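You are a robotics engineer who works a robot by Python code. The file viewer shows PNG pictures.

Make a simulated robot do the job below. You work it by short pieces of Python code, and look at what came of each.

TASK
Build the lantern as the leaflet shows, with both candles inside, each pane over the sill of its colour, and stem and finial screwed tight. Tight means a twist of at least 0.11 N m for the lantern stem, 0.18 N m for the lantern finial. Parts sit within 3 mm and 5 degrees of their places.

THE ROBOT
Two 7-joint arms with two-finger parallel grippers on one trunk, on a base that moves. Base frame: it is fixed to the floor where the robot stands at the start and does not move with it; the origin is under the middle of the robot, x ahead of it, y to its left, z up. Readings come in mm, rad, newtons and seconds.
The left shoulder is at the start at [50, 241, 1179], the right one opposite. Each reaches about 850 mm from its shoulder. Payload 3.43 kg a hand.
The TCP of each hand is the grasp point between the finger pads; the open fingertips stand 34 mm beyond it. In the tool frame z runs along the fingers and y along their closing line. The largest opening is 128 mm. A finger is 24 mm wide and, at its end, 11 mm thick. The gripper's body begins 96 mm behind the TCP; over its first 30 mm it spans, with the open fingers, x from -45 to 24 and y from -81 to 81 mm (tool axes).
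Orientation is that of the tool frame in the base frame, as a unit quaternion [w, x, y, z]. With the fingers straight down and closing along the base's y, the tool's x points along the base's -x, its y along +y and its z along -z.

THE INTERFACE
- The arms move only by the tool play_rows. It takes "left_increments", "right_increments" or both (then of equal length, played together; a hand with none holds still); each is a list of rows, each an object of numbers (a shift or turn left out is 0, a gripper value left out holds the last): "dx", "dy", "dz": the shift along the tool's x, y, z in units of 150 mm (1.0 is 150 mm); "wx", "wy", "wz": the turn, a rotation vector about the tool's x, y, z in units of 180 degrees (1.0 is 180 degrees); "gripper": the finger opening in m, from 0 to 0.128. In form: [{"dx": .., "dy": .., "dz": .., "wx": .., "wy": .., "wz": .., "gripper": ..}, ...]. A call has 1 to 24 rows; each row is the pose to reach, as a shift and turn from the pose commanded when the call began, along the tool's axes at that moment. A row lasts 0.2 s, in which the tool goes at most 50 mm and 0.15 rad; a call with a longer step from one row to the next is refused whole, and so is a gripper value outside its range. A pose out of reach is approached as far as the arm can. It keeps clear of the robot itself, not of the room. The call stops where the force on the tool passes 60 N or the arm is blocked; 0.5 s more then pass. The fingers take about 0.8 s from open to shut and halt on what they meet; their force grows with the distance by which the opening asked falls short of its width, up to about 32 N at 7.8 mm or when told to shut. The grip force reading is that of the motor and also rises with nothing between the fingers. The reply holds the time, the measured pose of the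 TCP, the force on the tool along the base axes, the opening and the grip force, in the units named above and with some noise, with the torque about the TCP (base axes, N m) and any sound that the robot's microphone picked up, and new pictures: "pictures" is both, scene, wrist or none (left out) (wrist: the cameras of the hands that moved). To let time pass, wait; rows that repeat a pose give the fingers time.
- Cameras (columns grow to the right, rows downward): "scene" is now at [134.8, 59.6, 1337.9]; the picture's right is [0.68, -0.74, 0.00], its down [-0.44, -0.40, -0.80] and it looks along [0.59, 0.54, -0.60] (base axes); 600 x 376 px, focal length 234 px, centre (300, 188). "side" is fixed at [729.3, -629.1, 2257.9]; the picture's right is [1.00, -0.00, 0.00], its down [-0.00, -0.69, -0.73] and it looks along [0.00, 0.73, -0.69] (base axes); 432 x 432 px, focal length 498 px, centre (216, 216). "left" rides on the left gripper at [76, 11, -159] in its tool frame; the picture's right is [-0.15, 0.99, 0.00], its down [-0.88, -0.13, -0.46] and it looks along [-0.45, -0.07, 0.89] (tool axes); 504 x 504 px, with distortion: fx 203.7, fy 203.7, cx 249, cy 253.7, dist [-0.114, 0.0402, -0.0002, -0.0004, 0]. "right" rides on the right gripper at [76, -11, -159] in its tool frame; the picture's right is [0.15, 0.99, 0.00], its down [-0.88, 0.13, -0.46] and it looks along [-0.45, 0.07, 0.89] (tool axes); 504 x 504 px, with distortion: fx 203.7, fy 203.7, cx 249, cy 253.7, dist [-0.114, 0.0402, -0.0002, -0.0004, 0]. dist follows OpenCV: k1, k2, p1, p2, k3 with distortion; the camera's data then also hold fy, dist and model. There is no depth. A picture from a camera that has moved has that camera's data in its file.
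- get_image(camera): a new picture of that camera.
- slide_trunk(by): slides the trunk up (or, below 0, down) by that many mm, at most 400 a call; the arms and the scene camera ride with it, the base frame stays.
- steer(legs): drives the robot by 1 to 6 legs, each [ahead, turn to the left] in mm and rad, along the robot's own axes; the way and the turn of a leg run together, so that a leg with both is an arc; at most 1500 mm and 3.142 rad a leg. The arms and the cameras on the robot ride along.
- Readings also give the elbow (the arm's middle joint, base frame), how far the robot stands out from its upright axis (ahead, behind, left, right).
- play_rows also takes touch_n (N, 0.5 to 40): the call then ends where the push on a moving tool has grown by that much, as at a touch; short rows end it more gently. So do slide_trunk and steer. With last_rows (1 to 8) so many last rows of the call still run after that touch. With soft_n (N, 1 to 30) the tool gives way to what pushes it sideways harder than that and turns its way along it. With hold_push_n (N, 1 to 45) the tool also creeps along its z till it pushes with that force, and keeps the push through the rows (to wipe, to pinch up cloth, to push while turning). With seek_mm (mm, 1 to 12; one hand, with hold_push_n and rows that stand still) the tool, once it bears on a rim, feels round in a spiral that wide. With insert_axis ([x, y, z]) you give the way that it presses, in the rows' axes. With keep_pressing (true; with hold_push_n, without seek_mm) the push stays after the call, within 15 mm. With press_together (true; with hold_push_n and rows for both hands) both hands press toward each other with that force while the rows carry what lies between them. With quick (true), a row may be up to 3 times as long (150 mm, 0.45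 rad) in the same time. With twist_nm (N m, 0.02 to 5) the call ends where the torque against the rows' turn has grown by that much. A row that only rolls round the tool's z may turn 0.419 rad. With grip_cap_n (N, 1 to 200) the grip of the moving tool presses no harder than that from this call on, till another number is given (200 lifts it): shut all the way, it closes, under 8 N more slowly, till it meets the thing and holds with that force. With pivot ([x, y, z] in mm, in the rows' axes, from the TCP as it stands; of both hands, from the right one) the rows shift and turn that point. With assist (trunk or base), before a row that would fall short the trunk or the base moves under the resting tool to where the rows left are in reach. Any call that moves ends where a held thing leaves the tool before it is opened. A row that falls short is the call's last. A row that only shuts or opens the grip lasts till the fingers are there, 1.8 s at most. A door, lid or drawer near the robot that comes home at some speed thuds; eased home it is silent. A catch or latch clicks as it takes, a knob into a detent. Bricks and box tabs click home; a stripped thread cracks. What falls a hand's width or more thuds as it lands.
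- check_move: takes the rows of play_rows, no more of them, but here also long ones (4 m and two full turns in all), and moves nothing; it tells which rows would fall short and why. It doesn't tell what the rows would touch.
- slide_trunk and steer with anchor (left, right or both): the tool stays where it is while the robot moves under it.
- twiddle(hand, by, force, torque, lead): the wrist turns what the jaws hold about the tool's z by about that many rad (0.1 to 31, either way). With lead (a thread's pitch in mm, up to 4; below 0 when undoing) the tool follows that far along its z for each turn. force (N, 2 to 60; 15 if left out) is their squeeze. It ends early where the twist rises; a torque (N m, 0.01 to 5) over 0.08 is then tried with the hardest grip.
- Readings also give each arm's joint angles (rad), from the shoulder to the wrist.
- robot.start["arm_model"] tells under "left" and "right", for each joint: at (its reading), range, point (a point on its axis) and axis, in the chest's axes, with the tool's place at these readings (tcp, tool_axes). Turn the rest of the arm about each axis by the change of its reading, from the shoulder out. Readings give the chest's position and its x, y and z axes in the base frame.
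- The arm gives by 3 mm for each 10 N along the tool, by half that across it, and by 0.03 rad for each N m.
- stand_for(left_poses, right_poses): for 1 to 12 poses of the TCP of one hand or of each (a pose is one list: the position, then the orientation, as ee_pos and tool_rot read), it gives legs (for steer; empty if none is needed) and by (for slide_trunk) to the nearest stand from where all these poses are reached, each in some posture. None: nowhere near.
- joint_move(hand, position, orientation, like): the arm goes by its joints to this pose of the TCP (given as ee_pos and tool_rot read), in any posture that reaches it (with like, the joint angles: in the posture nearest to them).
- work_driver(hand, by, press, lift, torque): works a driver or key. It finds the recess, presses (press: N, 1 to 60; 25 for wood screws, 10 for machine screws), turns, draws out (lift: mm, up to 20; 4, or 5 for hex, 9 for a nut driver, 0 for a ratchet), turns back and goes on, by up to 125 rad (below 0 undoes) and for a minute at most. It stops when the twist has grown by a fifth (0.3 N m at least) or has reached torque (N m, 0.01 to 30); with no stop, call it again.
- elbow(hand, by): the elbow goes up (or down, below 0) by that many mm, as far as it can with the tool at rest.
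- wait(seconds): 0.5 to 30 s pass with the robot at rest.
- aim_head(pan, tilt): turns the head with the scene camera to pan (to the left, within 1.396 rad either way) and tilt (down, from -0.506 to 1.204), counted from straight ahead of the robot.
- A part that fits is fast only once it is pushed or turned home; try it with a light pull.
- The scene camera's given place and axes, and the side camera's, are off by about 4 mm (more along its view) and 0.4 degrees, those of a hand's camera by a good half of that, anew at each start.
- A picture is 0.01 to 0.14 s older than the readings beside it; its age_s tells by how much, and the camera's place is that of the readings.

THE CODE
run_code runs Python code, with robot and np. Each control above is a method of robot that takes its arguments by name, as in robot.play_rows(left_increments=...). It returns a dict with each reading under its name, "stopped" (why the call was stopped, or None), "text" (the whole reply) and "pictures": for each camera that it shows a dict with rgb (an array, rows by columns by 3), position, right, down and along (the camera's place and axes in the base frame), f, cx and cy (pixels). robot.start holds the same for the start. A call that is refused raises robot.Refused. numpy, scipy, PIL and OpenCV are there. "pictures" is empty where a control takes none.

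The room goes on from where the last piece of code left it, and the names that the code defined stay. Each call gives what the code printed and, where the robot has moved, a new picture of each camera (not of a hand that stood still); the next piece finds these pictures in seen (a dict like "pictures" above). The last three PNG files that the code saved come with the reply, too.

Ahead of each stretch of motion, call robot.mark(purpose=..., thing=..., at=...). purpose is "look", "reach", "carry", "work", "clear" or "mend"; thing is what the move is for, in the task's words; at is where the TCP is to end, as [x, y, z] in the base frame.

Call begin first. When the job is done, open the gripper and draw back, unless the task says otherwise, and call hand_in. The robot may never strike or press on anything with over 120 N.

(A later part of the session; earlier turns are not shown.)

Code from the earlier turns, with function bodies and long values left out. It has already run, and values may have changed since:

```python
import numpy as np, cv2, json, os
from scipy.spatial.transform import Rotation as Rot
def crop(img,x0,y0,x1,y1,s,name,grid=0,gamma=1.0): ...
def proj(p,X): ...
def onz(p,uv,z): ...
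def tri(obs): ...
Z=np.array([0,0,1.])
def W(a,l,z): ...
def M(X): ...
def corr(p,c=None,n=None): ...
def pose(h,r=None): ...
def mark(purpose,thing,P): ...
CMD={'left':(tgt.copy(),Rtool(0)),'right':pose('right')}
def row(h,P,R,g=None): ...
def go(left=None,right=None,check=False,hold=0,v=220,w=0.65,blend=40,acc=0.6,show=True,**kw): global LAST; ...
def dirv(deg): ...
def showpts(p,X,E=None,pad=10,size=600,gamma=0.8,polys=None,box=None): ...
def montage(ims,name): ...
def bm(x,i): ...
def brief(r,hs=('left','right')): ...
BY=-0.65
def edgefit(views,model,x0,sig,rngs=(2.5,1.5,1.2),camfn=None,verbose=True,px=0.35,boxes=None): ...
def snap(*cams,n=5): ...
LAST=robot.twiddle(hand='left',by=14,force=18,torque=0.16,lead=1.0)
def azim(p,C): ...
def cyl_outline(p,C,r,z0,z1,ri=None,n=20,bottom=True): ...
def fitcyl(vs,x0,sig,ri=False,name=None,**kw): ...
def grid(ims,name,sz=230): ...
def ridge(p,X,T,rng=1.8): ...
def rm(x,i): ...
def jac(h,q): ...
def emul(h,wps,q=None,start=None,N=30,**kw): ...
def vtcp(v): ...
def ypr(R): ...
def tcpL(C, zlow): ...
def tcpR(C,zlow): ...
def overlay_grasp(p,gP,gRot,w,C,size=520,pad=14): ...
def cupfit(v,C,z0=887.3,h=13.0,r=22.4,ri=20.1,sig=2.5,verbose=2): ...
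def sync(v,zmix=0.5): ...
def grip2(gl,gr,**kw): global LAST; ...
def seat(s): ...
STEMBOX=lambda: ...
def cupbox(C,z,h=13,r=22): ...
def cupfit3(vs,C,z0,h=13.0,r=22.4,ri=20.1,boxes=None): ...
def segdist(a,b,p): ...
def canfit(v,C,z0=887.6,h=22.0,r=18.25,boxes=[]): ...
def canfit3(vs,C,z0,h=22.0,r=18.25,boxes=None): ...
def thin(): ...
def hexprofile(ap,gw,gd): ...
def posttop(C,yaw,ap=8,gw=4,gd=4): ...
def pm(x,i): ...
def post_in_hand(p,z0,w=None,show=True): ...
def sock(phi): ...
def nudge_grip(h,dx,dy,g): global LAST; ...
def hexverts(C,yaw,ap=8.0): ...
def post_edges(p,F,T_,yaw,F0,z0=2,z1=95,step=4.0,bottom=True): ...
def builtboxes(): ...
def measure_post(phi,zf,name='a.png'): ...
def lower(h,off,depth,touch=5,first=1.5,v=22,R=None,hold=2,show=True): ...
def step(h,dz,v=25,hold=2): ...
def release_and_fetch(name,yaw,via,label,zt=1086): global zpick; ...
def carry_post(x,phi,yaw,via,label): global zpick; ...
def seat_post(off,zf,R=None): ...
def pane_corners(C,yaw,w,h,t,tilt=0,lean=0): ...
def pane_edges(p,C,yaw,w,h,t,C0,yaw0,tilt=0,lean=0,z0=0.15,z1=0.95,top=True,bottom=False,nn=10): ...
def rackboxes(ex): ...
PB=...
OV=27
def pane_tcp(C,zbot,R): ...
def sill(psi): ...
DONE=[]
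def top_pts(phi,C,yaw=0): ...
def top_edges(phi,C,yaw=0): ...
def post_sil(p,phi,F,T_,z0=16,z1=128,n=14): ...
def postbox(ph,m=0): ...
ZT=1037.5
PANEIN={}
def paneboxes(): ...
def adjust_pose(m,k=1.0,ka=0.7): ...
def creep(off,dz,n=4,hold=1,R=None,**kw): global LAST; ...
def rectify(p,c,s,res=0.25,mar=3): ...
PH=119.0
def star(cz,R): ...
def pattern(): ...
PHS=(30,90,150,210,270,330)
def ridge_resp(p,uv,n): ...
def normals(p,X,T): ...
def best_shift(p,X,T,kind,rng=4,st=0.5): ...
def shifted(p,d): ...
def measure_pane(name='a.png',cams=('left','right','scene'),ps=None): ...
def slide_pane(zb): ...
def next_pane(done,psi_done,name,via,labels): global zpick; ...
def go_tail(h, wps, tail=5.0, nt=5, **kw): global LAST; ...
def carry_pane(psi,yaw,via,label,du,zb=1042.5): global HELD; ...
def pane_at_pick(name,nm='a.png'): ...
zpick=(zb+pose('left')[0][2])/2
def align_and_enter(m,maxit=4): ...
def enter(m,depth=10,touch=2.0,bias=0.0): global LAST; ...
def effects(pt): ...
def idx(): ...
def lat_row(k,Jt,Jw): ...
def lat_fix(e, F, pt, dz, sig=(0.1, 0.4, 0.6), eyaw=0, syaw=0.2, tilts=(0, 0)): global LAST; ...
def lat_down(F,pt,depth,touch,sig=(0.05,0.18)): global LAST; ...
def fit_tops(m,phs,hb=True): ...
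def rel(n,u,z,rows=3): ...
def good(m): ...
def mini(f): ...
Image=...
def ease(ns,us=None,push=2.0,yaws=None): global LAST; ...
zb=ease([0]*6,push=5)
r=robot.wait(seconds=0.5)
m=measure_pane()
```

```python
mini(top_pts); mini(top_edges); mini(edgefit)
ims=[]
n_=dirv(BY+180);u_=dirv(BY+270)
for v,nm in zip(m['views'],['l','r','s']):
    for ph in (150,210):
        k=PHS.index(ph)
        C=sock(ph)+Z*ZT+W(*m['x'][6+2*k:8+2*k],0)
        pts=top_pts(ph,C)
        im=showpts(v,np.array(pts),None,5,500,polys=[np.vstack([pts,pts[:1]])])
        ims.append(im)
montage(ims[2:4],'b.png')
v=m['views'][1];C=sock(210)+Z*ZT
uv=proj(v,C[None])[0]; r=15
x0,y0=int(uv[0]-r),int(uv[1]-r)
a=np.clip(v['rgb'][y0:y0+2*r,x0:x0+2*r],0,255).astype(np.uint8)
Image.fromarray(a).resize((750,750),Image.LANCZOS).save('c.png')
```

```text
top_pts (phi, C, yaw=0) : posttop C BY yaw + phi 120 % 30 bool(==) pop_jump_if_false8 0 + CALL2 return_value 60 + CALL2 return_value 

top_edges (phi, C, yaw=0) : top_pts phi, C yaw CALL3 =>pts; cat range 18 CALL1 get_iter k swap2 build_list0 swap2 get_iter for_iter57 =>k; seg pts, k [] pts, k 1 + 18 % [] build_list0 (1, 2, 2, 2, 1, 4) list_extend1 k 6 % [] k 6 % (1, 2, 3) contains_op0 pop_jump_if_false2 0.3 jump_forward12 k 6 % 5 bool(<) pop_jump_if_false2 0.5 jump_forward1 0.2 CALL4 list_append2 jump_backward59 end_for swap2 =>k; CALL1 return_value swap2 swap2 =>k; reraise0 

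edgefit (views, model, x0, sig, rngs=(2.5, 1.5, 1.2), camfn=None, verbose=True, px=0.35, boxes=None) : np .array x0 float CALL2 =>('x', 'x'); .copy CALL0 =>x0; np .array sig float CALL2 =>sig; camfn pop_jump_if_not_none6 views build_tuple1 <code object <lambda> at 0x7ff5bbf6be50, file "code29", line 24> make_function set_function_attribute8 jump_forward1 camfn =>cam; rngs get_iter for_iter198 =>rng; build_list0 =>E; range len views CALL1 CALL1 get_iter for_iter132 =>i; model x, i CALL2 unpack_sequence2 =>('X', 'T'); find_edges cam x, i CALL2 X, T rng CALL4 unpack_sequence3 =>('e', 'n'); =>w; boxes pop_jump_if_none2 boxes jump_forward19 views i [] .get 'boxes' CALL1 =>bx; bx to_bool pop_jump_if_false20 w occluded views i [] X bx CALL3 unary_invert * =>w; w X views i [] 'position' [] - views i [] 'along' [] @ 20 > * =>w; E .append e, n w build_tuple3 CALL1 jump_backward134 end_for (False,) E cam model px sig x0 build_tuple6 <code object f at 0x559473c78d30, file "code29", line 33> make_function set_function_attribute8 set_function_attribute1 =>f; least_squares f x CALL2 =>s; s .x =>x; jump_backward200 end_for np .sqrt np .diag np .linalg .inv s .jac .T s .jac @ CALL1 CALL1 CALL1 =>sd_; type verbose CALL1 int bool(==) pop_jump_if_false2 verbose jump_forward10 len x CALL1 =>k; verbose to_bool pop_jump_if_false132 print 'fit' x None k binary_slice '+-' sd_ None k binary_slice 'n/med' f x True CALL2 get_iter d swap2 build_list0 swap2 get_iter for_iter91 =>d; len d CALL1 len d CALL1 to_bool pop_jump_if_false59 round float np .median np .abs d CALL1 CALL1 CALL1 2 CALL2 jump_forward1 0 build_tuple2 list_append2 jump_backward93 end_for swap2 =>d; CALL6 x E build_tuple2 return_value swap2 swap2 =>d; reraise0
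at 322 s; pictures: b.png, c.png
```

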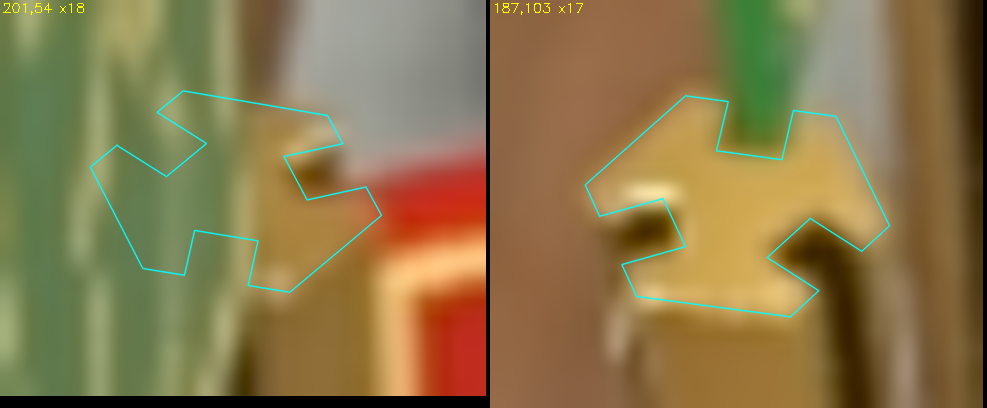

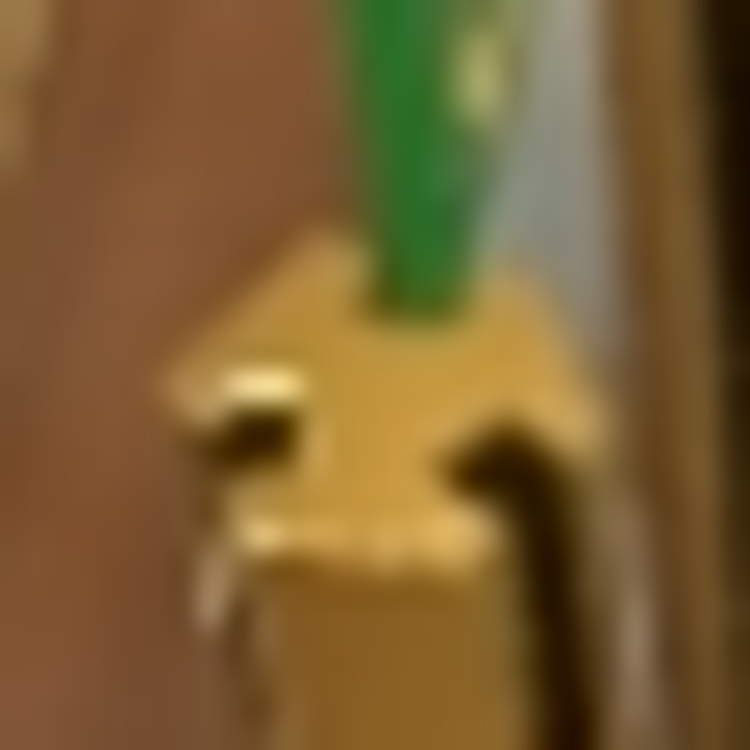

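```python
def tipmove(deg,dn,du,dz,end=1,n=4,hold=1,**kw):
    """rotate about the pane normal through the foot corner (end=+1: +u corner), shift by dn,du,dz"""
    global LAST
    P,R=CMD['left']; psi=HELD['psi']; n_=dirv(BY+psi); u_=dirv(BY+psi+90)
    piv=P+R@np.array([0,0,34.])-Z*(PH-OV)+u_*32*end
    rows=[]
    for t in list(np.linspace(0,1,n+1)[1:])+[1]*hold:
        dR=Rot.from_rotvec(n_*np.radians(deg)*t).as_matrix()
        P1=piv+dR@(P-piv)+(n_*dn+u_*du+Z*dz)*t; R1=dR@R
        rows.append(row('left',P1,R1))
    LAST=robot.play_rows(left_increments=rows,**kw)
    CMD['left']=(P1,R1) if LAST['stopped'] is None else (pose('left')[0],pose('left')[1])
    brief(LAST,('left',))
tipmove(2.0,0.45,-0.2,1.9)
m=measure_pane()
```

```text
t 322.8 stopped: None
  left [ 591.54  128.57 1162.2 ] ypr [-91.37 -17.53   0.3 ] w 2.0 gf 32.2 F [-0.01  0.45  1.1 ] T [-0.07  0.02  0.04] q [ 1.87  0.83 -1.35  2.1   1.96 -1.53  0.06]
by tcp [  -1.93    1.   1034.89   -0.83   -4.15    0.27] fit [  -0.67    0.64 1035.85   -0.79   -3.78    0.35] +- [0.2  0.29 0.34 0.21 0.4  0.25] posts n -0.85 0.27 u 0.09 -0.17 pane res [(0, 32, 0.13), (1, 30, 0.25), (2, 76, 0.08)]
ERR normal -0.38 along 0.68 yaw 0.06  z 1035.8 tilt -3.78 lean 0.35
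at 323 s; pictures: scene, left, side, a.png
```

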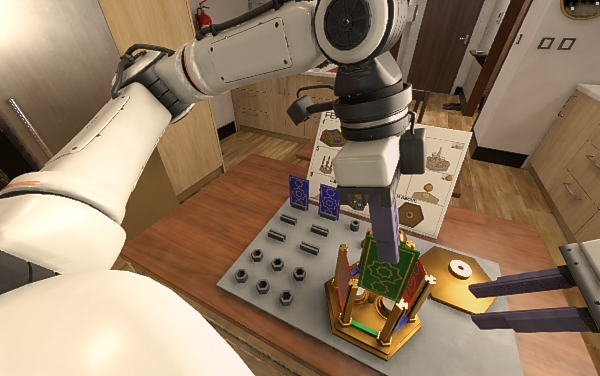

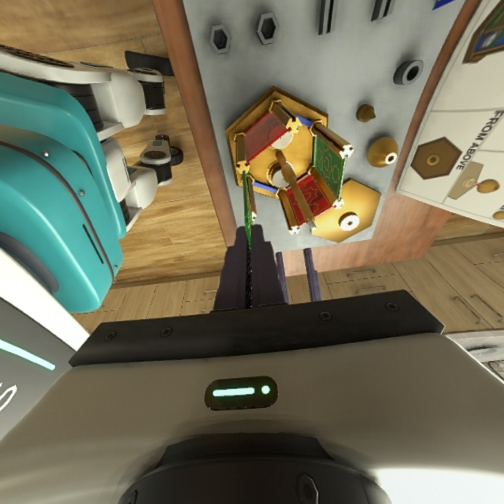

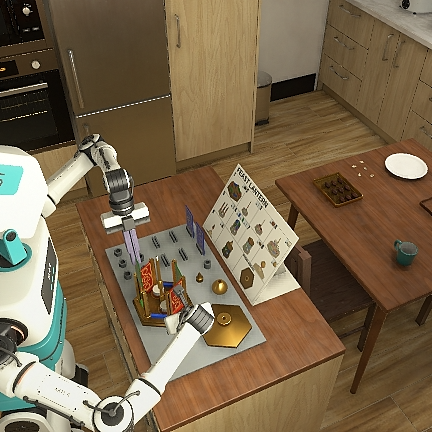

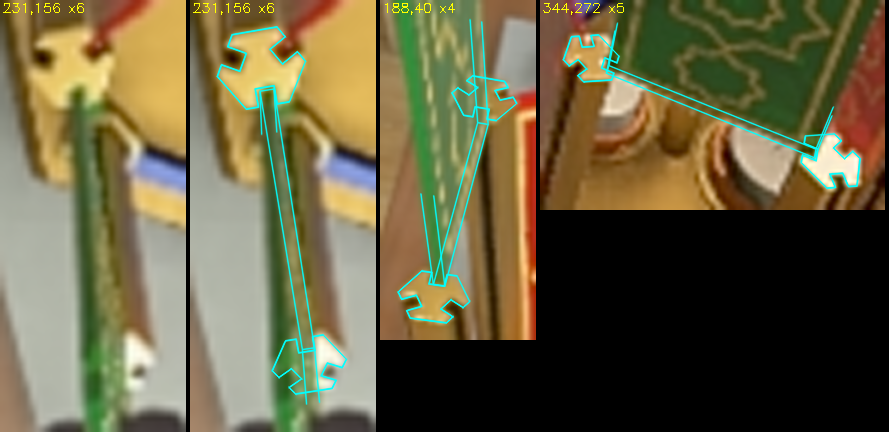

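```python
rel(0.45,-0.2,1.1)
m=measure_pane()
def ends(m): print('ends +u %.2f  -u %.2f ; z +u %.2f -u %.2f'%(m['en']-0.56*m['ey'],m['en']+0.56*m['ey'],m['z']+0.32*m['tilt']*-1,m['z']+0.32*m['tilt']))
ends(m)
```

```text
t 323.5 stopped: None
  left [ 591.45  128.61 1162.3 ] ypr [-91.13 -17.16   0.17] w 2.0 gf 31.7 F [-0.75 -0.64  0.2 ] T [-0.01  0.02  0.02] q [ 1.87  0.82 -1.35  2.1   1.96 -1.54  0.06]
by tcp [  -2.48    0.87 1034.94   -0.67   -3.97    0.19] fit [  -0.65    0.32 1035.79   -0.69   -3.57    0.24] +- [0.19 0.29 0.34 0.21 0.4  0.24] posts n -0.7 0.32 u -0.1 -0.4 pane res [(0, 36, 0.14), (1, 31, 0.24), (2, 75, 0.09)]
ERR normal -0.46 along 0.57 yaw 0.09  z 1035.8 tilt -3.57 lean 0.24
ends +u -0.51  -u -0.40 ; z +u 1036.93 -u 1034.64
at 324 s; pictures: scene, side, a.png
```

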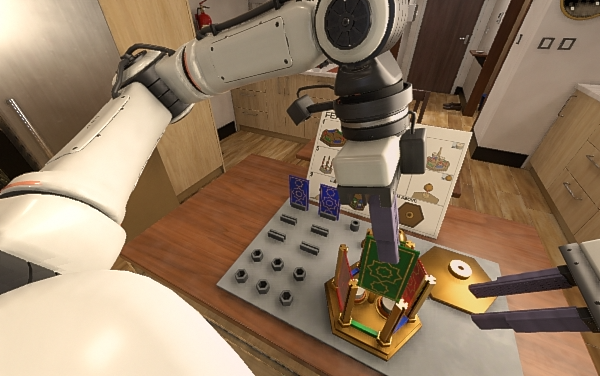

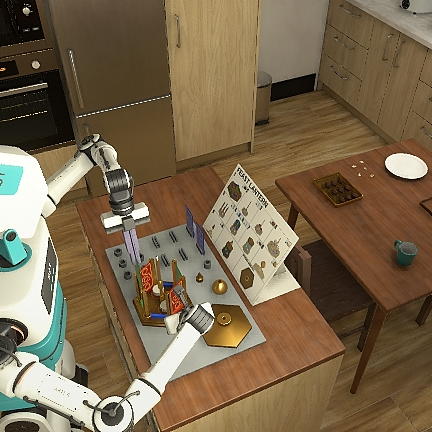

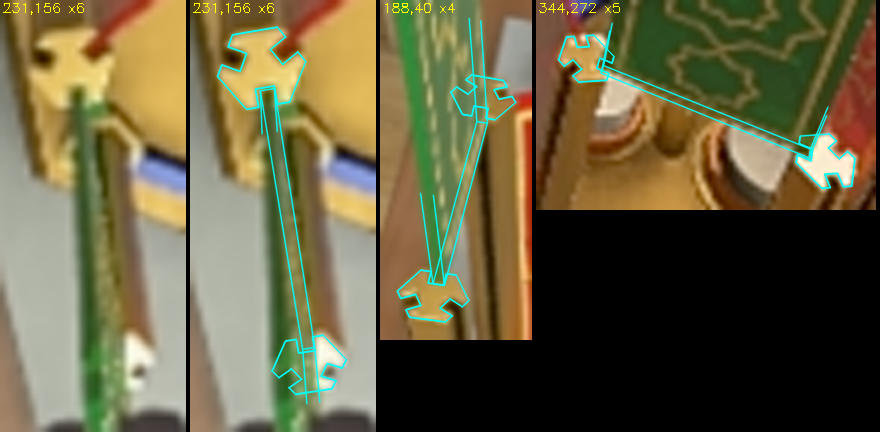

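```python
rel(0.45,-0.1,0.5)
m=measure_pane(); ends(m)
```

```text
t 324.2 stopped: None
  left [ 590.95  128.96 1163.  ] ypr [-91.13 -17.     0.2 ] w 2.0 gf 32.6 F [-0.02  0.67  0.1 ] T [-0.    0.01 -0.02] q [ 1.87  0.82 -1.35  2.1   1.96 -1.54  0.06]
by tcp [  -0.96    1.29 1035.38   -0.69   -3.79    0.25] fit [   0.52   -0.42 1036.38   -0.64   -3.53    0.2 ] +- [0.2  0.29 0.35 0.2  0.4  0.24] posts n -0.3 0.24 u -0.2 -0.1 pane res [(0, 34, 0.14), (1, 27, 0.15), (2, 76, 0.1)]
ERR normal 0.55 along -0.27 yaw -0.22  z 1036.4 tilt -3.53 lean 0.20
ends +u 0.67  -u 0.42 ; z +u 1037.51 -u 1035.25
at 324 s; pictures: scene, side, a.png
```

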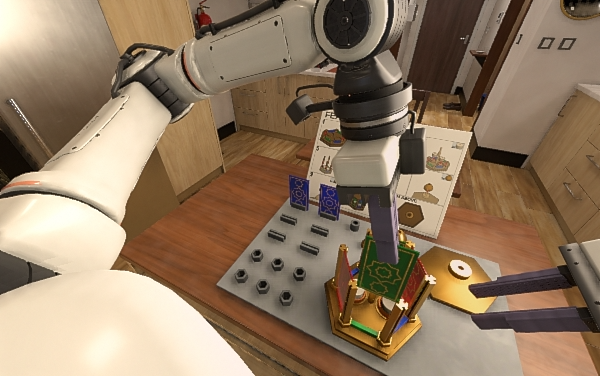

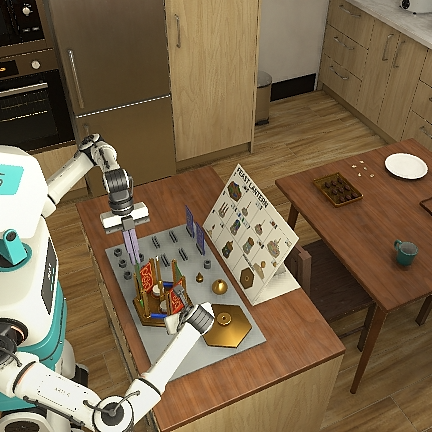

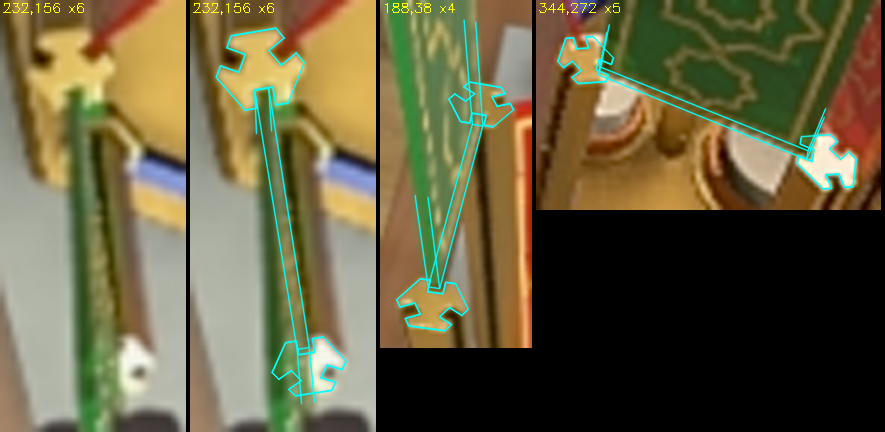

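```python
enter(dict(m,z=1037.8),depth=5,touch=3,bias=-0.08)
m=measure_pane(); ends(m)
```

```text
t 325.6 stopped: None
  left [ 591.7  129.6 1159.2] ypr [-91.13 -17.16   0.17] w 2.0 gf 32.0 F [ 0.32 -0.26 -2.1 ] T [-0.01  0.   -0.06] q [ 1.86  0.83 -1.35  2.11  1.95 -1.53  0.06]
   left_mean force: [-0.1, 0.15, -0.23] | right_mean force: [0.22, 0.24, -0.16]
pane foot z 1031.4
by tcp [  -1.91    1.59 1031.49   -0.8    -3.83    0.24] fit [  -0.17   -0.18 1031.43   -0.78   -3.5     0.16] +- [0.2  0.29 0.35 0.2  0.4  0.23] posts n -0.35 0.27 u -0.28 -0.12 pane res [(0, 33, 0.12), (1, 30, 0.18), (2, 76, 0.1)]
ERR normal -0.13 along 0.02 yaw -0.30  z 1031.4 tilt -3.50 lean 0.16
ends +u 0.04  -u -0.30 ; z +u 1032.55 -u 1030.31
at 326 s; pictures: scene, left, side, a.png
```

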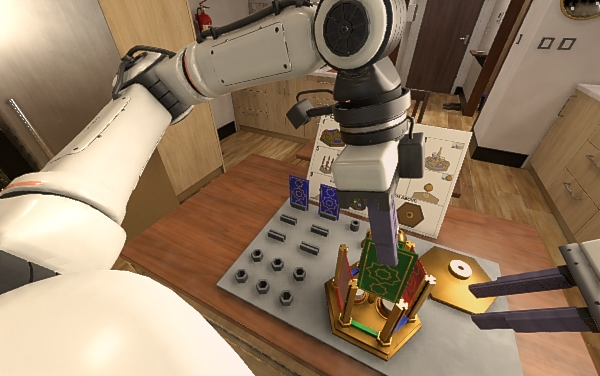

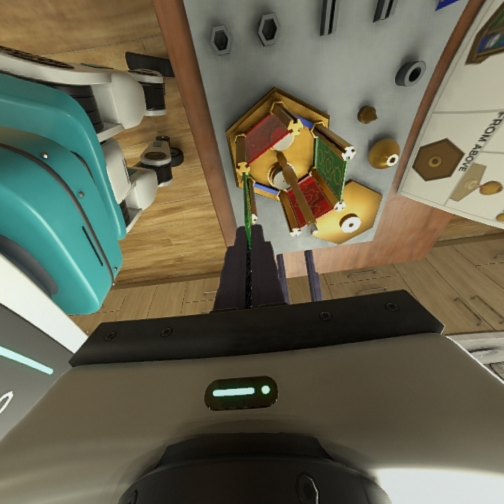

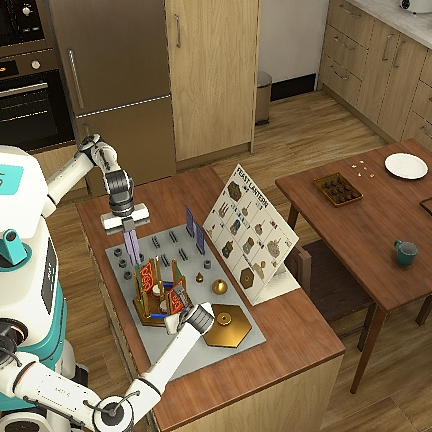

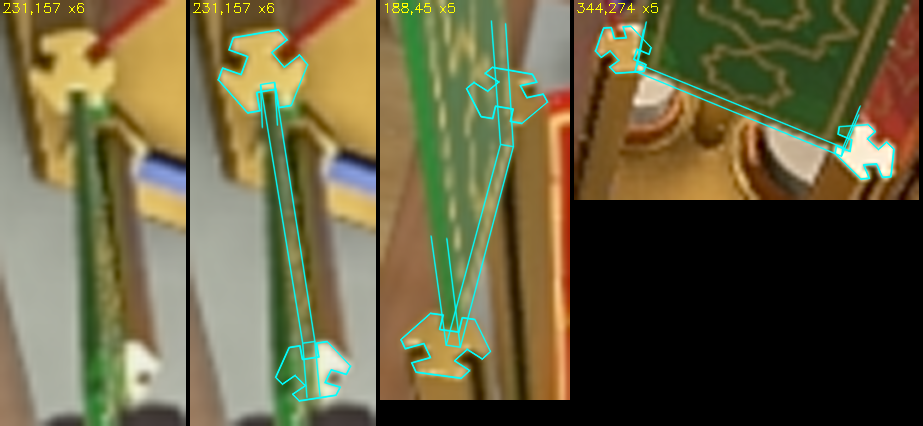

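```python
def slide_tilted(m,deg):
    P,R=CMD['left']; psi=HELD['psi']; n_=dirv(BY+psi)
    piv=P+R@np.array([0,0,34.])-Z*(PH-OV)
    dR=Rot.from_rotvec(-n_*np.radians(deg)).as_matrix()
    P1=piv+dR@(P-piv); R1=dR@R
    go(left=[(P1-Z*18,R1),(P1-Z*(m['z']-917.8+4.5),R1)],v=30,acc=0.2,touch_n=4.5,hold=1,blend=5)
    z=887.4+pose('left')[0][2]-zpick
    print('pane foot z',round(z,1)); return z
zb=slide_tilted(m,1.9)
```

```text
t 331.2 stopped: stopped in row 22 (left hand): the force on the tool changed by as much as was asked; the commanded pose now lies on the row's line, as far along as the tool got
  left [ 591.11  124.13 1045.2 ] ypr [-90.99 -15.4    0.11] w 2.0 gf 32.4 F [ 1.44 -0.23  1.5 ] T [ 0.07 -0.07  0.04] q [ 1.66  0.84 -1.52  2.22  1.66 -1.36  0.09]
   stopped in row 22 (left hand): the force on the tool changed by as much as was asked; the commanded pose now lies on the row's line, as far along as the tool got
pane foot z 917.4
at 331 s; pictures: scene, left, side
```

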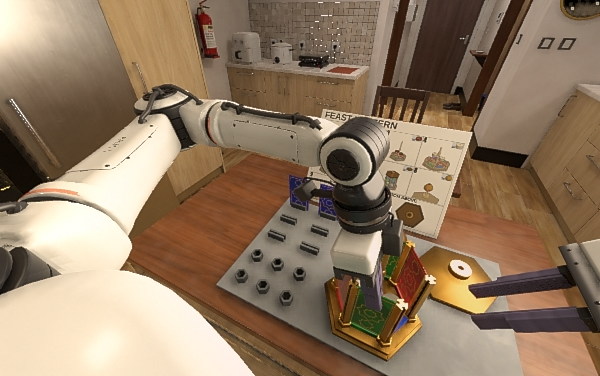

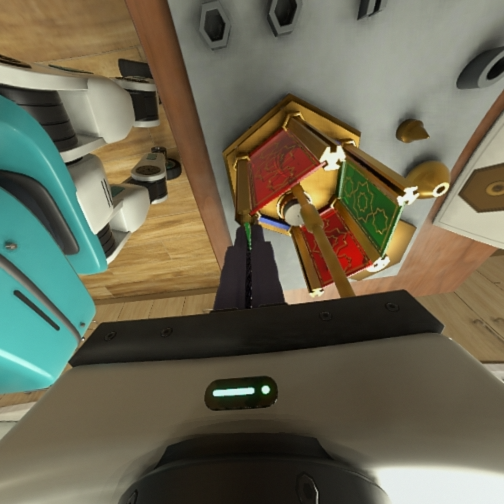

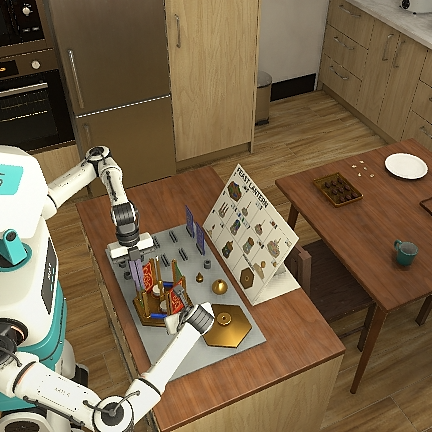

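```python
mini(next_pane); mini(carry_pane); mini(pane_at_pick); mini(mark)
print(PB,DONE,PANEIN,PH,OV,zpick)
```

```text
next_pane (done, psi_done, name, via, labels) : DONE .append done CALL1 1 PANEIN psi_done =>None; pose 'left' CALL1 0 [] =>('P', 'P'); CMD 'left' [] 1 [] build_tuple2 CMD 'left' =>None; ypr CMD 'left' [] 1 [] CALL1 0 [] =>y0; mark 'clear' labels 0 [] P Z 50 * + CALL3 grip 'left' 0.022 False ('show',) CALL3 Rtool -90.6 PITCH CALL2 =>Rg; pane_tcp W build_list0 PB name [] list_extend1 0 list_append1 CALL6 CALL0 887.4 Rg CALL3 =>g; len via CALL1 1 + =>n; P build_list0 (1, 1, 0) list_extend1 * Z 1094 * + None build_tuple2 build_list1 enumerate via CALL1 get_iter i a l swap4 build_list0 swap2 get_iter for_iter51 unpack_sequence2 =>i; unpack_sequence2 =>('a', 'l'); W a, l 1092 CALL3 Rtool y0 -90.6 y0 - i 1 + * n / + PITCH CALL2 build_tuple2 list_append2 jump_backward53 end_for swap4 =>l; =>a; =>i; + g Z 60 * + Rg build_tuple2 g, Rg build_tuple2 build_list2 + =>lw; emul 'left' lw 10 ('N',) CALL3 =>o; print 'emul: elbow z' round min <code object <genexpr> at 0x7ff5bbc67830, file "code73", line 9> make_function o get_iter CALL0 CALL1 CALL1 'err' round max <code object <genexpr> at 0x7ff5bbc67930, file "code73", line 9> make_function o get_iter CALL0 CALL1 1 CALL2 CALL4 mark 'reach' labels 1 [] g CALL3 go lw 200 14 build_list1 40 build_list1 len via CALL1 * + 16 build_list1 + 1 ('left', 'v', 'blend', 'hold') CALL4 pane_at_pick name 'b.png' CALL2 =>d; pose 'left' CALL1 0 [] 2 [] =>zb; abs d 0 [] CALL1 4 bool(>) pop_jump_if_true18 abs d 1 [] CALL1 6 bool(>) pop_jump_if_false11 Exception 'pane off' CALL1 raise_varargs1 abs d 0 [] CALL1 0.8 bool(>) pop_jump_if_false27 nudge_grip 'left' 0 float d 0 [] CALL1 0.0 CALL4 jump_forward12 grip 'left' 0.0 CALL2 zb pose 'left'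 CALL1 0 [] 2 [] + 2 / =>zpick; float d 1 [] CALL1 return_value swap2 swap4 =>l; =>a; =>i; reraise0 

carry_pane (psi, yaw, via, label, du, zb=1042.5) : Rtool yaw BY + PITCH CALL2 =>Rp; dirv yaw BY + 180 + CALL1 =>u; CMD 'left' [] 0 [] .copy CALL0 =>p0; pane_tcp sill psi CALL1 u, du * - zb, Rp CALL3 =>('t', 'p0'); 2 [] zb 887.4 - + t 2 =>None; t 2 [] 22 + =>zc; ypr CMD 'left' [] 1 [] CALL1 0 [] =>y0; len via CALL1 =>n; p0 Z 45 * + None build_tuple2 build_list1 via get_iter a l z f swap5 build_list0 swap2 get_iter for_iter55 unpack_sequence4 =>('a', 'l'); =>z; =>f; W a, l z pop_jump_if_not_none2 zc jump_forward1 z CALL3 Rtool y0, yaw BY + y0 - f * + PITCH CALL2 build_tuple2 list_append2 jump_backward57 end_for swap5 =>f; =>z; =>l; =>a; + t Z 22 * + Rp build_tuple2 t, Rp build_tuple2 build_list2 + =>lw; emul 'left' lw 12 ('N',) CALL3 =>o; print 'emul end' o -1 [] 0 [] 'err' round max <code object <genexpr> at 0x7ff5bbc67a30, file "code77", line 19> make_function o get_iter CALL0 CALL1 1 CALL2 'j6' round min <code object <genexpr> at 0x7ff5bbc67b30, file "code77", line 19> make_function o get_iter CALL0 CALL1 2 CALL2 CALL6 mark 'carry' label, t Z zb 917.8 - * - CALL3 go_tail 'left' lw 170 0.55 20 build_list1 35 build_list1 n * + 10 build_list1 + ('v', 'w', 'blend') CALL5 dict psi, du yaw ('psi', 'du', 'yaw') CALL3 =>HELD; return_const0 swap2 swap5 =>f; =>z; =>l; =>a; reraise0 

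pane_at_pick (name, nm='a.png') : snap 'left' 4 ('n',) CALL2 unpack_sequence1 =>pl; corr pl CALL1 =>v; thin CALL0 None 6 binary_slice PB .items CALL0 get_iter k a l swap4 build_list0 swap2 get_iter for_iter71 unpack_sequence2 =>k; unpack_sequence2 =>('a', 'l'); k, name bool(!=) pop_jump_if_true2 jump_backward15 k DONE contains_op1 pop_jump_if_true2 jump_backward27 W a 1.6 - l 947 CALL3 RM np .array build_list0 (5, 33.5, 60) list_extend1 CALL1 build_tuple3 list_append2 jump_backward73 end_for swap4 =>l; =>a; =>k; + v 'boxes' =>None; W build_list0 PB name [] list_extend1 887.4 list_append1 CALL6 CALL0 =>C0; C0 v build_tuple2 <code object md at 0x7ff5bbf36fb0, file "code78", line 5> make_function set_function_attribute8 =>md; None =>best; np .arange -4 4.1 1.0 CALL3 get_iter for_iter168 =>da; edgefit v build_list1 md PB name [] 0 [] da + PB name [] 1 [] -0.6 -0.026 build_list4 build_list0 (2, 2, 0.5, 0.008) list_extend1 (1.5, 1.0) False ('rngs', 'verbose') CALL6 unpack_sequence2 =>('x', 'E'); md x 0 CALL2 unpack_sequence2 =>('X', 'T'); np .abs proj v X CALL2 E 0 [] 0 [] - E 0 [] 1 [] * .sum 1 CALL1 CALL1 =>('d', 'E'); 0 [] 2 [] d 0.4 < * .sum CALL0 =>sc; best pop_jump_if_none10 sc, best 0 [] bool(>) pop_jump_if_true2 jump_backward164 sc, x E build_tuple3 =>best; jump_backward170 end_for best unpack_sequence3 =>('sc', 'x'); =>E; vtcp v CALL1 unpack_sequence2 =>P; =>R; P R np .array build_list0 (0, 0, 34.0) list_extend1 CALL1 @ + =>tip; W x 0 [] x 1 [] 0 CALL3 tip build_list0 (1, 1, 0) list_extend1 * - =>d; print 'score' round sc 1 CALL2 x 'pane foot minus fingertip centre' M d CALL1 None 2 binary_slice 'tip z' round tip 2 [] 1 CALL2 ypr R CALL1 CALL8 montage showpts v md x 0 CALL2 0 [] E 0 [] 400 (225, 160, 275, 275) ('size', 'box') CALL5 build_list1 nm CALL2 M d CALL1 None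 2 binary_slice return_value swap2 swap4 =>l; =>a; =>k; reraise0 

mark (purpose, thing, P) : robot .mark purpose, thing P get_iter v swap2 build_list0 swap2 get_iter for_iter24 =>v; round float v CALL1 1 CALL2 list_append2 jump_backward26 end_for swap2 =>v; ('purpose', 'thing', 'at') CALL3 return_const0 swap2 swap2 =>v; reraise0 

{'red2': (732.1, 291.6), 'red1': (732.9, 391.7), 'green2': (802.1, 290.7), 'green1': (803.0, 390.7), 'blue2': (872.2, 290.1), 'blue1': (872.8, 390.1)} ['red2', 'red1', 'green2'] {300: 1, 120: 1, 0: 1} 119.0 27 1015.15
at 331 s; pictures: none, as the robot has not moved
```

```python
mini(tri); mini(snap); mini(onz)
sc,sd=snap('scene','side')
vs_,vd_=corr(sc),corr(sd)
for a,b in [((322,108),(240,163)),((474,131),(302,245))]:
    X=tri([(vs_,a),(vd_,b)]); X=X[0] if isinstance(X,tuple) else X
    print(M(X))
for uv in [(203,224),(253,305)]:
    print(M(onz(vd_,uv,886)))
crop(sd['rgb'],170,140,330,330,5,'a.png')
```

```text
tri (obs) : np .zeros (3, 3) CALL1 =>A; np .zeros 3 CALL1 =>b; obs get_iter for_iter72 unpack_sequence2 =>('p', 'uv'); ray p, uv CALL2 =>d; np .eye 3 CALL1 np .outer d, d CALL2 - =>('M', 'A'); M += =>('A', 'b'); M, p 'position' [] @ += =>b; jump_backward74 end_for np .linalg .solve A, b CALL2 =>X; least_squares obs build_tuple1 <code object <lambda> at 0x7ff5bbf50810, file "code4", line 25> make_function set_function_attribute8 X CALL2 .x =>X; X obs get_iter p uv swap3 build_list0 swap2 get_iter for_iter39 unpack_sequence2 =>('p', 'uv'); np .round proj p, X CALL2 uv - 1 CALL2 list_append2 jump_backward41 end_for swap3 =>uv; =>p; build_tuple2 return_value swap2 swap3 =>uv; =>p; reraise0 

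snap (*cams, n=5) : build_list0 =>o; cams get_iter for_iter74 =>c; grab c, c ('left', 'right') contains_op0 pop_jump_if_false2 n jump_forward1 1 CALL2 =>p; handboxes 'left' CALL1 handboxes 'right' CALL1 + p 'boxes' =>None; LAST p 'r' =>None; o .append p CALL1 jump_backward76 end_for o return_value 

onz (p, uv, z) : ray p, uv CALL2 =>('d', 'p'); 'position' [] d, z p 'position' [] 2 [] - * d 2 [] / + return_value 

[1090.96  410.22 1142.63]
[1084.3   -25.74 1138.73]
[937.95 415.56 886.  ]
[929.33 -14.66 886.  ]
at 331 s; pictures: a.png
```

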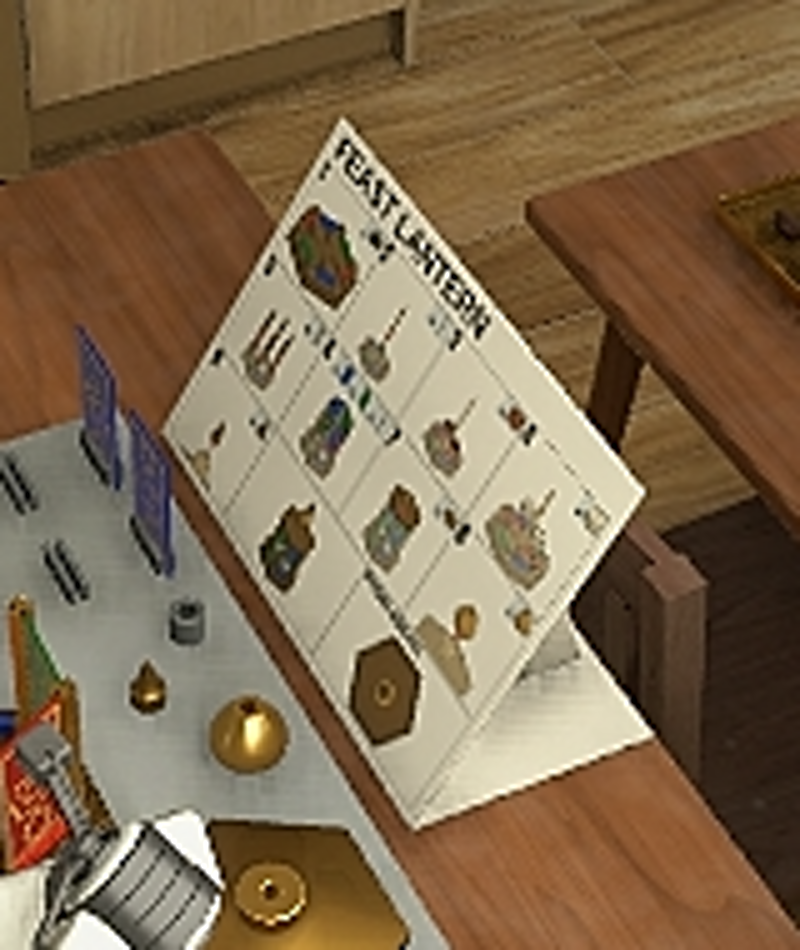

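```python
du=next_pane('green1',180,'blue2',[(600,215),(740,280)],('green pane','blue pane'))
print(du,zpick)
```

```text
emul: elbow z 1228 err 0.0
t 337.0 stopped: None
  left [ 875.49  296.56 1014.8 ] ypr [-91.06 -15.11  -0.07] w 21.9 gf 0.0 F [0.45 0.01 0.  ] T [-0.02  0.03  0.02] q [ 1.55  0.84 -1.49  1.06  1.76 -1.49 -1.08]
score 25.5 [872.98 291.63  -0.77  -0.01] pane foot minus fingertip centre [-0.7   2.98] tip z 982.6 [-91.04 -15.16  -0.12]
t 337.6 stopped: None
  left [ 875.09  296.64 1014.8 ] ypr [-91.05 -15.17  -0.17] w 1.8 gf 31.9 F [-0.8  -0.29  0.4 ] T [0.04 0.06 0.02] q [ 1.55  0.84 -1.49  1.06  1.76 -1.5  -1.08]
   left_mean force: [-0.21, -0.26, -0.14] | right_mean force: [0.19, -0.11, -0.02]
2.980432134815732 1014.8
at 338 s; pictures: scene, left, side, b.png
```

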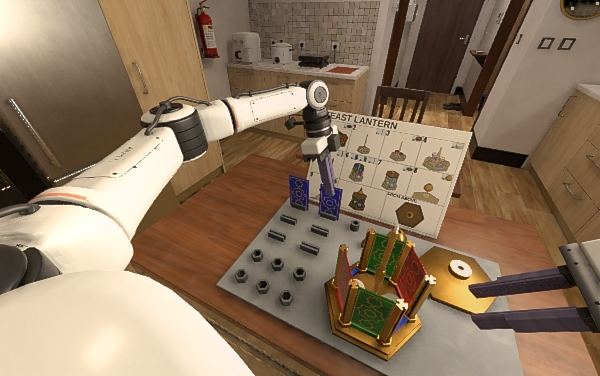

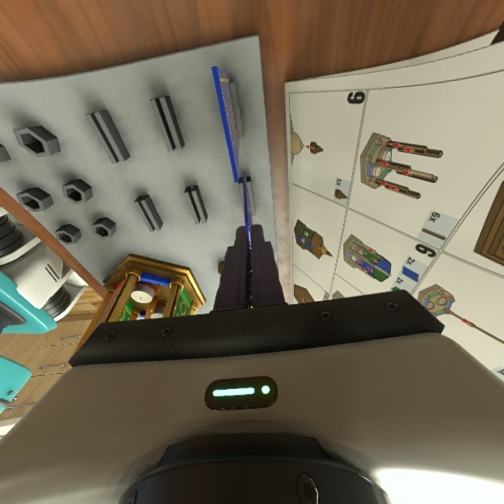

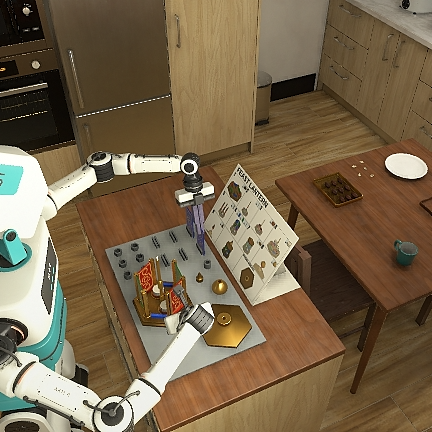

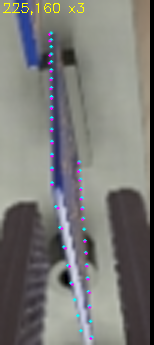

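```python
carry_pane(240,-30,[(850,270,None,0.1),(760,110,None,0.6),(700,35,None,0.95)],'blue pane',du)
m=measure_pane(); ends(m)
```

```text
emul end [ 2.01  0.48 -1.5   1.93  1.79 -1.6   1.25] err 0.0 j6 -1.76
t 343.7 stopped: None
  left [ 617.5    64.19 1167.6 ] ypr [-30.99 -14.96   0.07] w 1.7 gf 32.0 F [ 0.19 -0.31  0.3 ] T [ 0.   -0.01 -0.01] q [ 2.01  0.48 -1.5   1.93  1.79 -1.59  1.23]
by tcp [   1.      0.07 1040.5    -0.66    0.04   -0.13] fit [   0.44    1.28 1040.42   -0.75   -0.      0.01] +- [0.2  0.29 0.25 0.21 0.32 0.21] posts n 0.26 0.46 u -0.31 -0.17 pane res [(0, 37, 0.1), (1, 85, 0.11), (2, 38, 0.11)]
ERR normal 0.08 along 1.52 yaw -0.60  z 1040.4 tilt -0.00 lean 0.01
ends +u 0.42  -u -0.26 ; z +u 1040.42 -u 1040.42
at 344 s; pictures: scene, left, side, a.png
```

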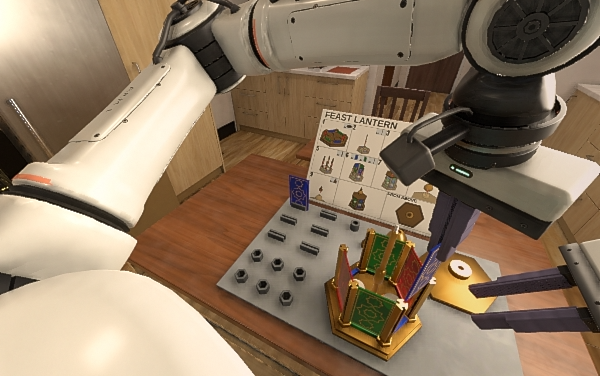

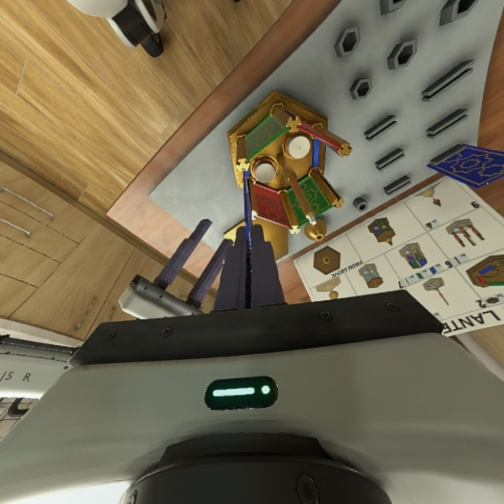

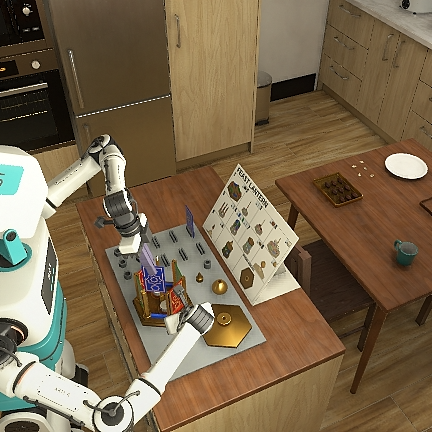

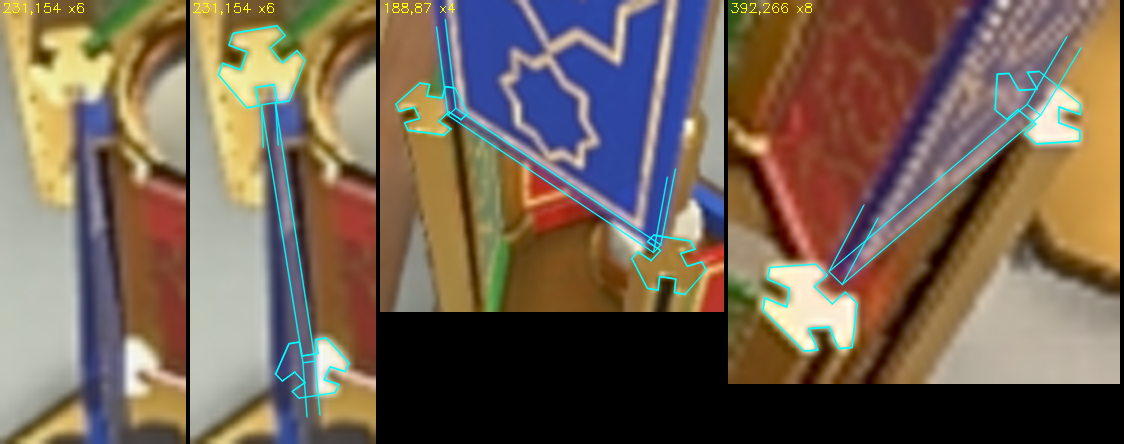

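```python
def fix(m,dz,ka=1.0,k=1.0,n=3):
    P_,R_=adjust_pose(dict(m,tilt=0,lean=0),0,ka)
    old=CMD['left']
    creep(m['off']*k-M(P_-old[0])[:2],dz,n=n,R=R_)
fix(m,-1.5)
m=measure_pane(); ends(m)
```

```text
t 344.6 stopped: None
  left [ 615.97   64.47 1167.6 ] ypr [-30.17 -15.08  -0.04] w 1.7 gf 32.3 F [-0.68  0.21  0.1 ] T [-0.   -0.01 -0.02] q [ 2.01  0.48 -1.5   1.94  1.79 -1.59  1.25]
by tcp [   0.53   -1.51 1039.79    0.17    0.06   -0.21] fit [   0.25   -1.   1039.25    0.06   -0.01   -0.12] +- [0.2  0.29 0.25 0.21 0.33 0.21] posts n 0.22 0.4 u -0.3 -0.12 pane res [(0, 36, 0.15), (1, 84, 0.08), (2, 38, 0.11)]
ERR normal -0.06 along -0.79 yaw 0.19  z 1039.3 tilt -0.01 lean -0.12
ends +u -0.17  -u 0.05 ; z +u 1039.25 -u 1039.25
at 345 s; pictures: scene, side, a.png
```

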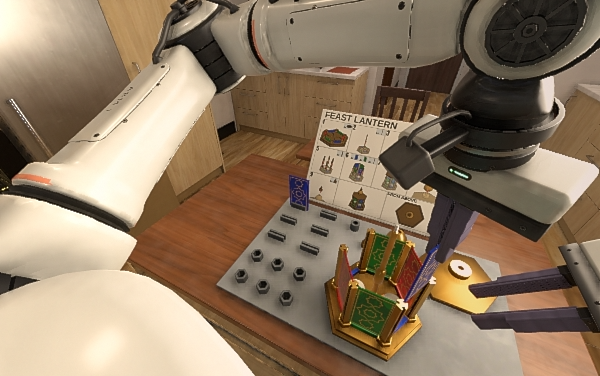

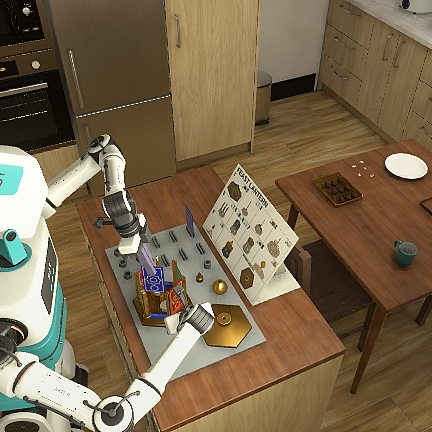

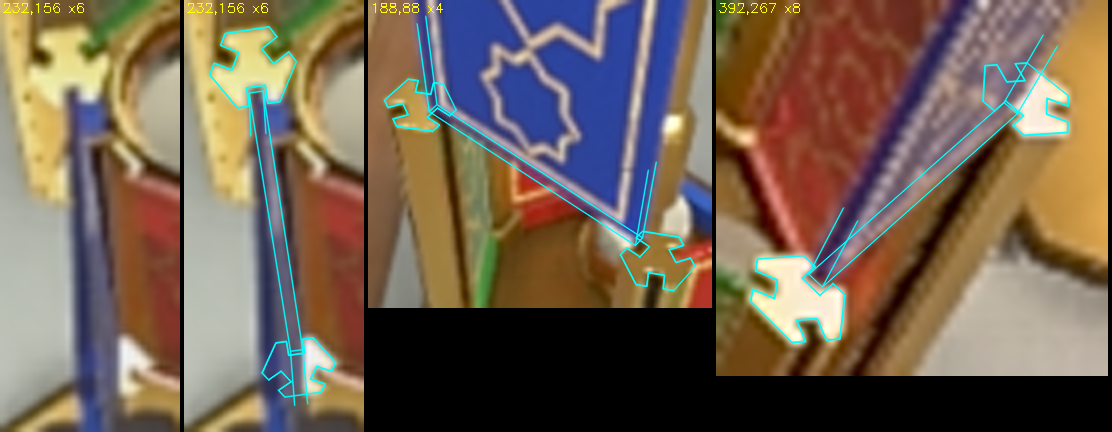

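```python
enter(m,touch=3.5)
zb=887.4+pose('left')[0][2]-zpick
if LAST['stopped'] is None and zb<1032:
    zb=slide_pane(zb)
else:
    m=measure_pane(); ends(m)
```

```text
t 346.4 stopped: stopped in row 6 (left hand): the force on the tool changed by as much as was asked; the commanded pose now lies on the row's line, as far along as the tool got
  left [ 615.5    65.35 1166.  ] ypr [-30.16 -14.95  -0.04] w 1.7 gf 32.1 F [ 0.87  0.92 -0.5 ] T [-0.01  0.    0.01] q [ 2.01  0.48 -1.5   1.94  1.78 -1.59  1.25]
   stopped in row 6 (left hand): the force on the tool changed by as much as was asked; the commanded pose now lies on the row's line, as far along as the tool got
pane foot z 1038.6
by tcp [  -1.06   -1.76 1038.78    0.23    0.05    0.09] fit [  -0.62   -1.14 1038.11    0.16    0.02    0.05] +- [0.21 0.3  0.26 0.22 0.33 0.21] posts n 0.23 0.4 u -0.33 -0.18 pane res [(0, 34, 0.09), (1, 84, 0.09), (2, 38, 0.09)]
ERR normal -0.94 along -0.89 yaw 0.29  z 1038.1 tilt 0.02 lean 0.05
ends +u -1.10  -u -0.78 ; z +u 1038.10 -u 1038.12
at 346 s; pictures: scene, side, a.png
```

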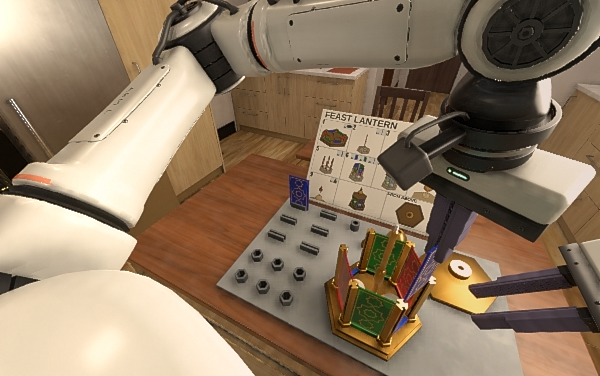

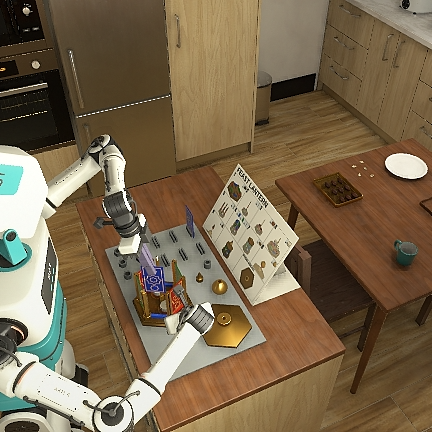

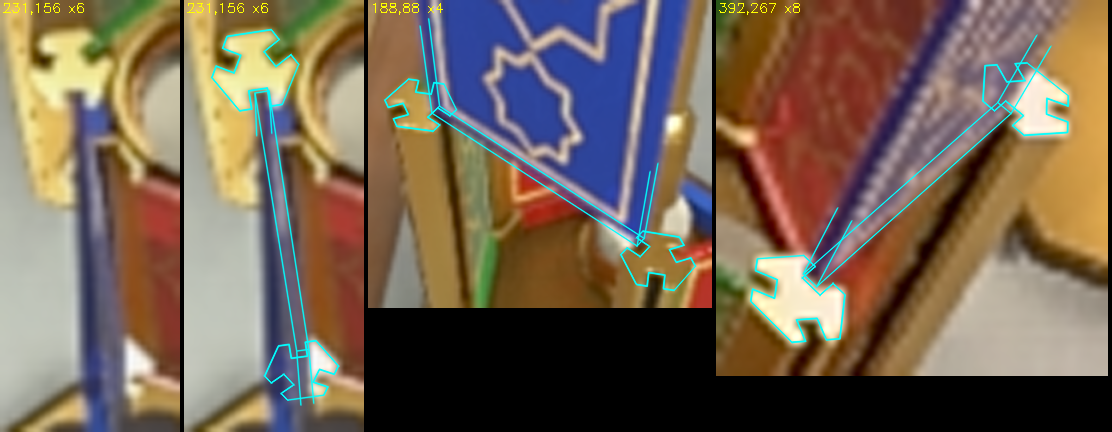

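```python
rel(0.8,0.5,0.0)
m=measure_pane(); ends(m)
```

```text
t 347.0 stopped: None
  left [ 616.2    64.47 1168.7 ] ypr [-30.17 -15.08  -0.04] w 1.7 gf 32.0 F [-0.75 -0.64  0.1 ] T [0.01 0.03 0.  ] q [ 2.01  0.48 -1.5   1.94  1.79 -1.6   1.25]
by tcp [  -0.25   -0.37 1040.99    0.14   -0.13   -0.06] fit [   0.63   -0.66 1040.06    0.08   -0.11   -0.08] +- [0.2  0.29 0.25 0.21 0.32 0.21] posts n 0.23 0.41 u -0.28 -0.16 pane res [(0, 37, 0.16), (1, 85, 0.11), (2, 38, 0.11)]
ERR normal 0.31 along -0.45 yaw 0.22  z 1040.1 tilt -0.11 lean -0.08
ends +u 0.19  -u 0.43 ; z +u 1040.10 -u 1040.03
at 347 s; pictures: scene, side, a.png
```

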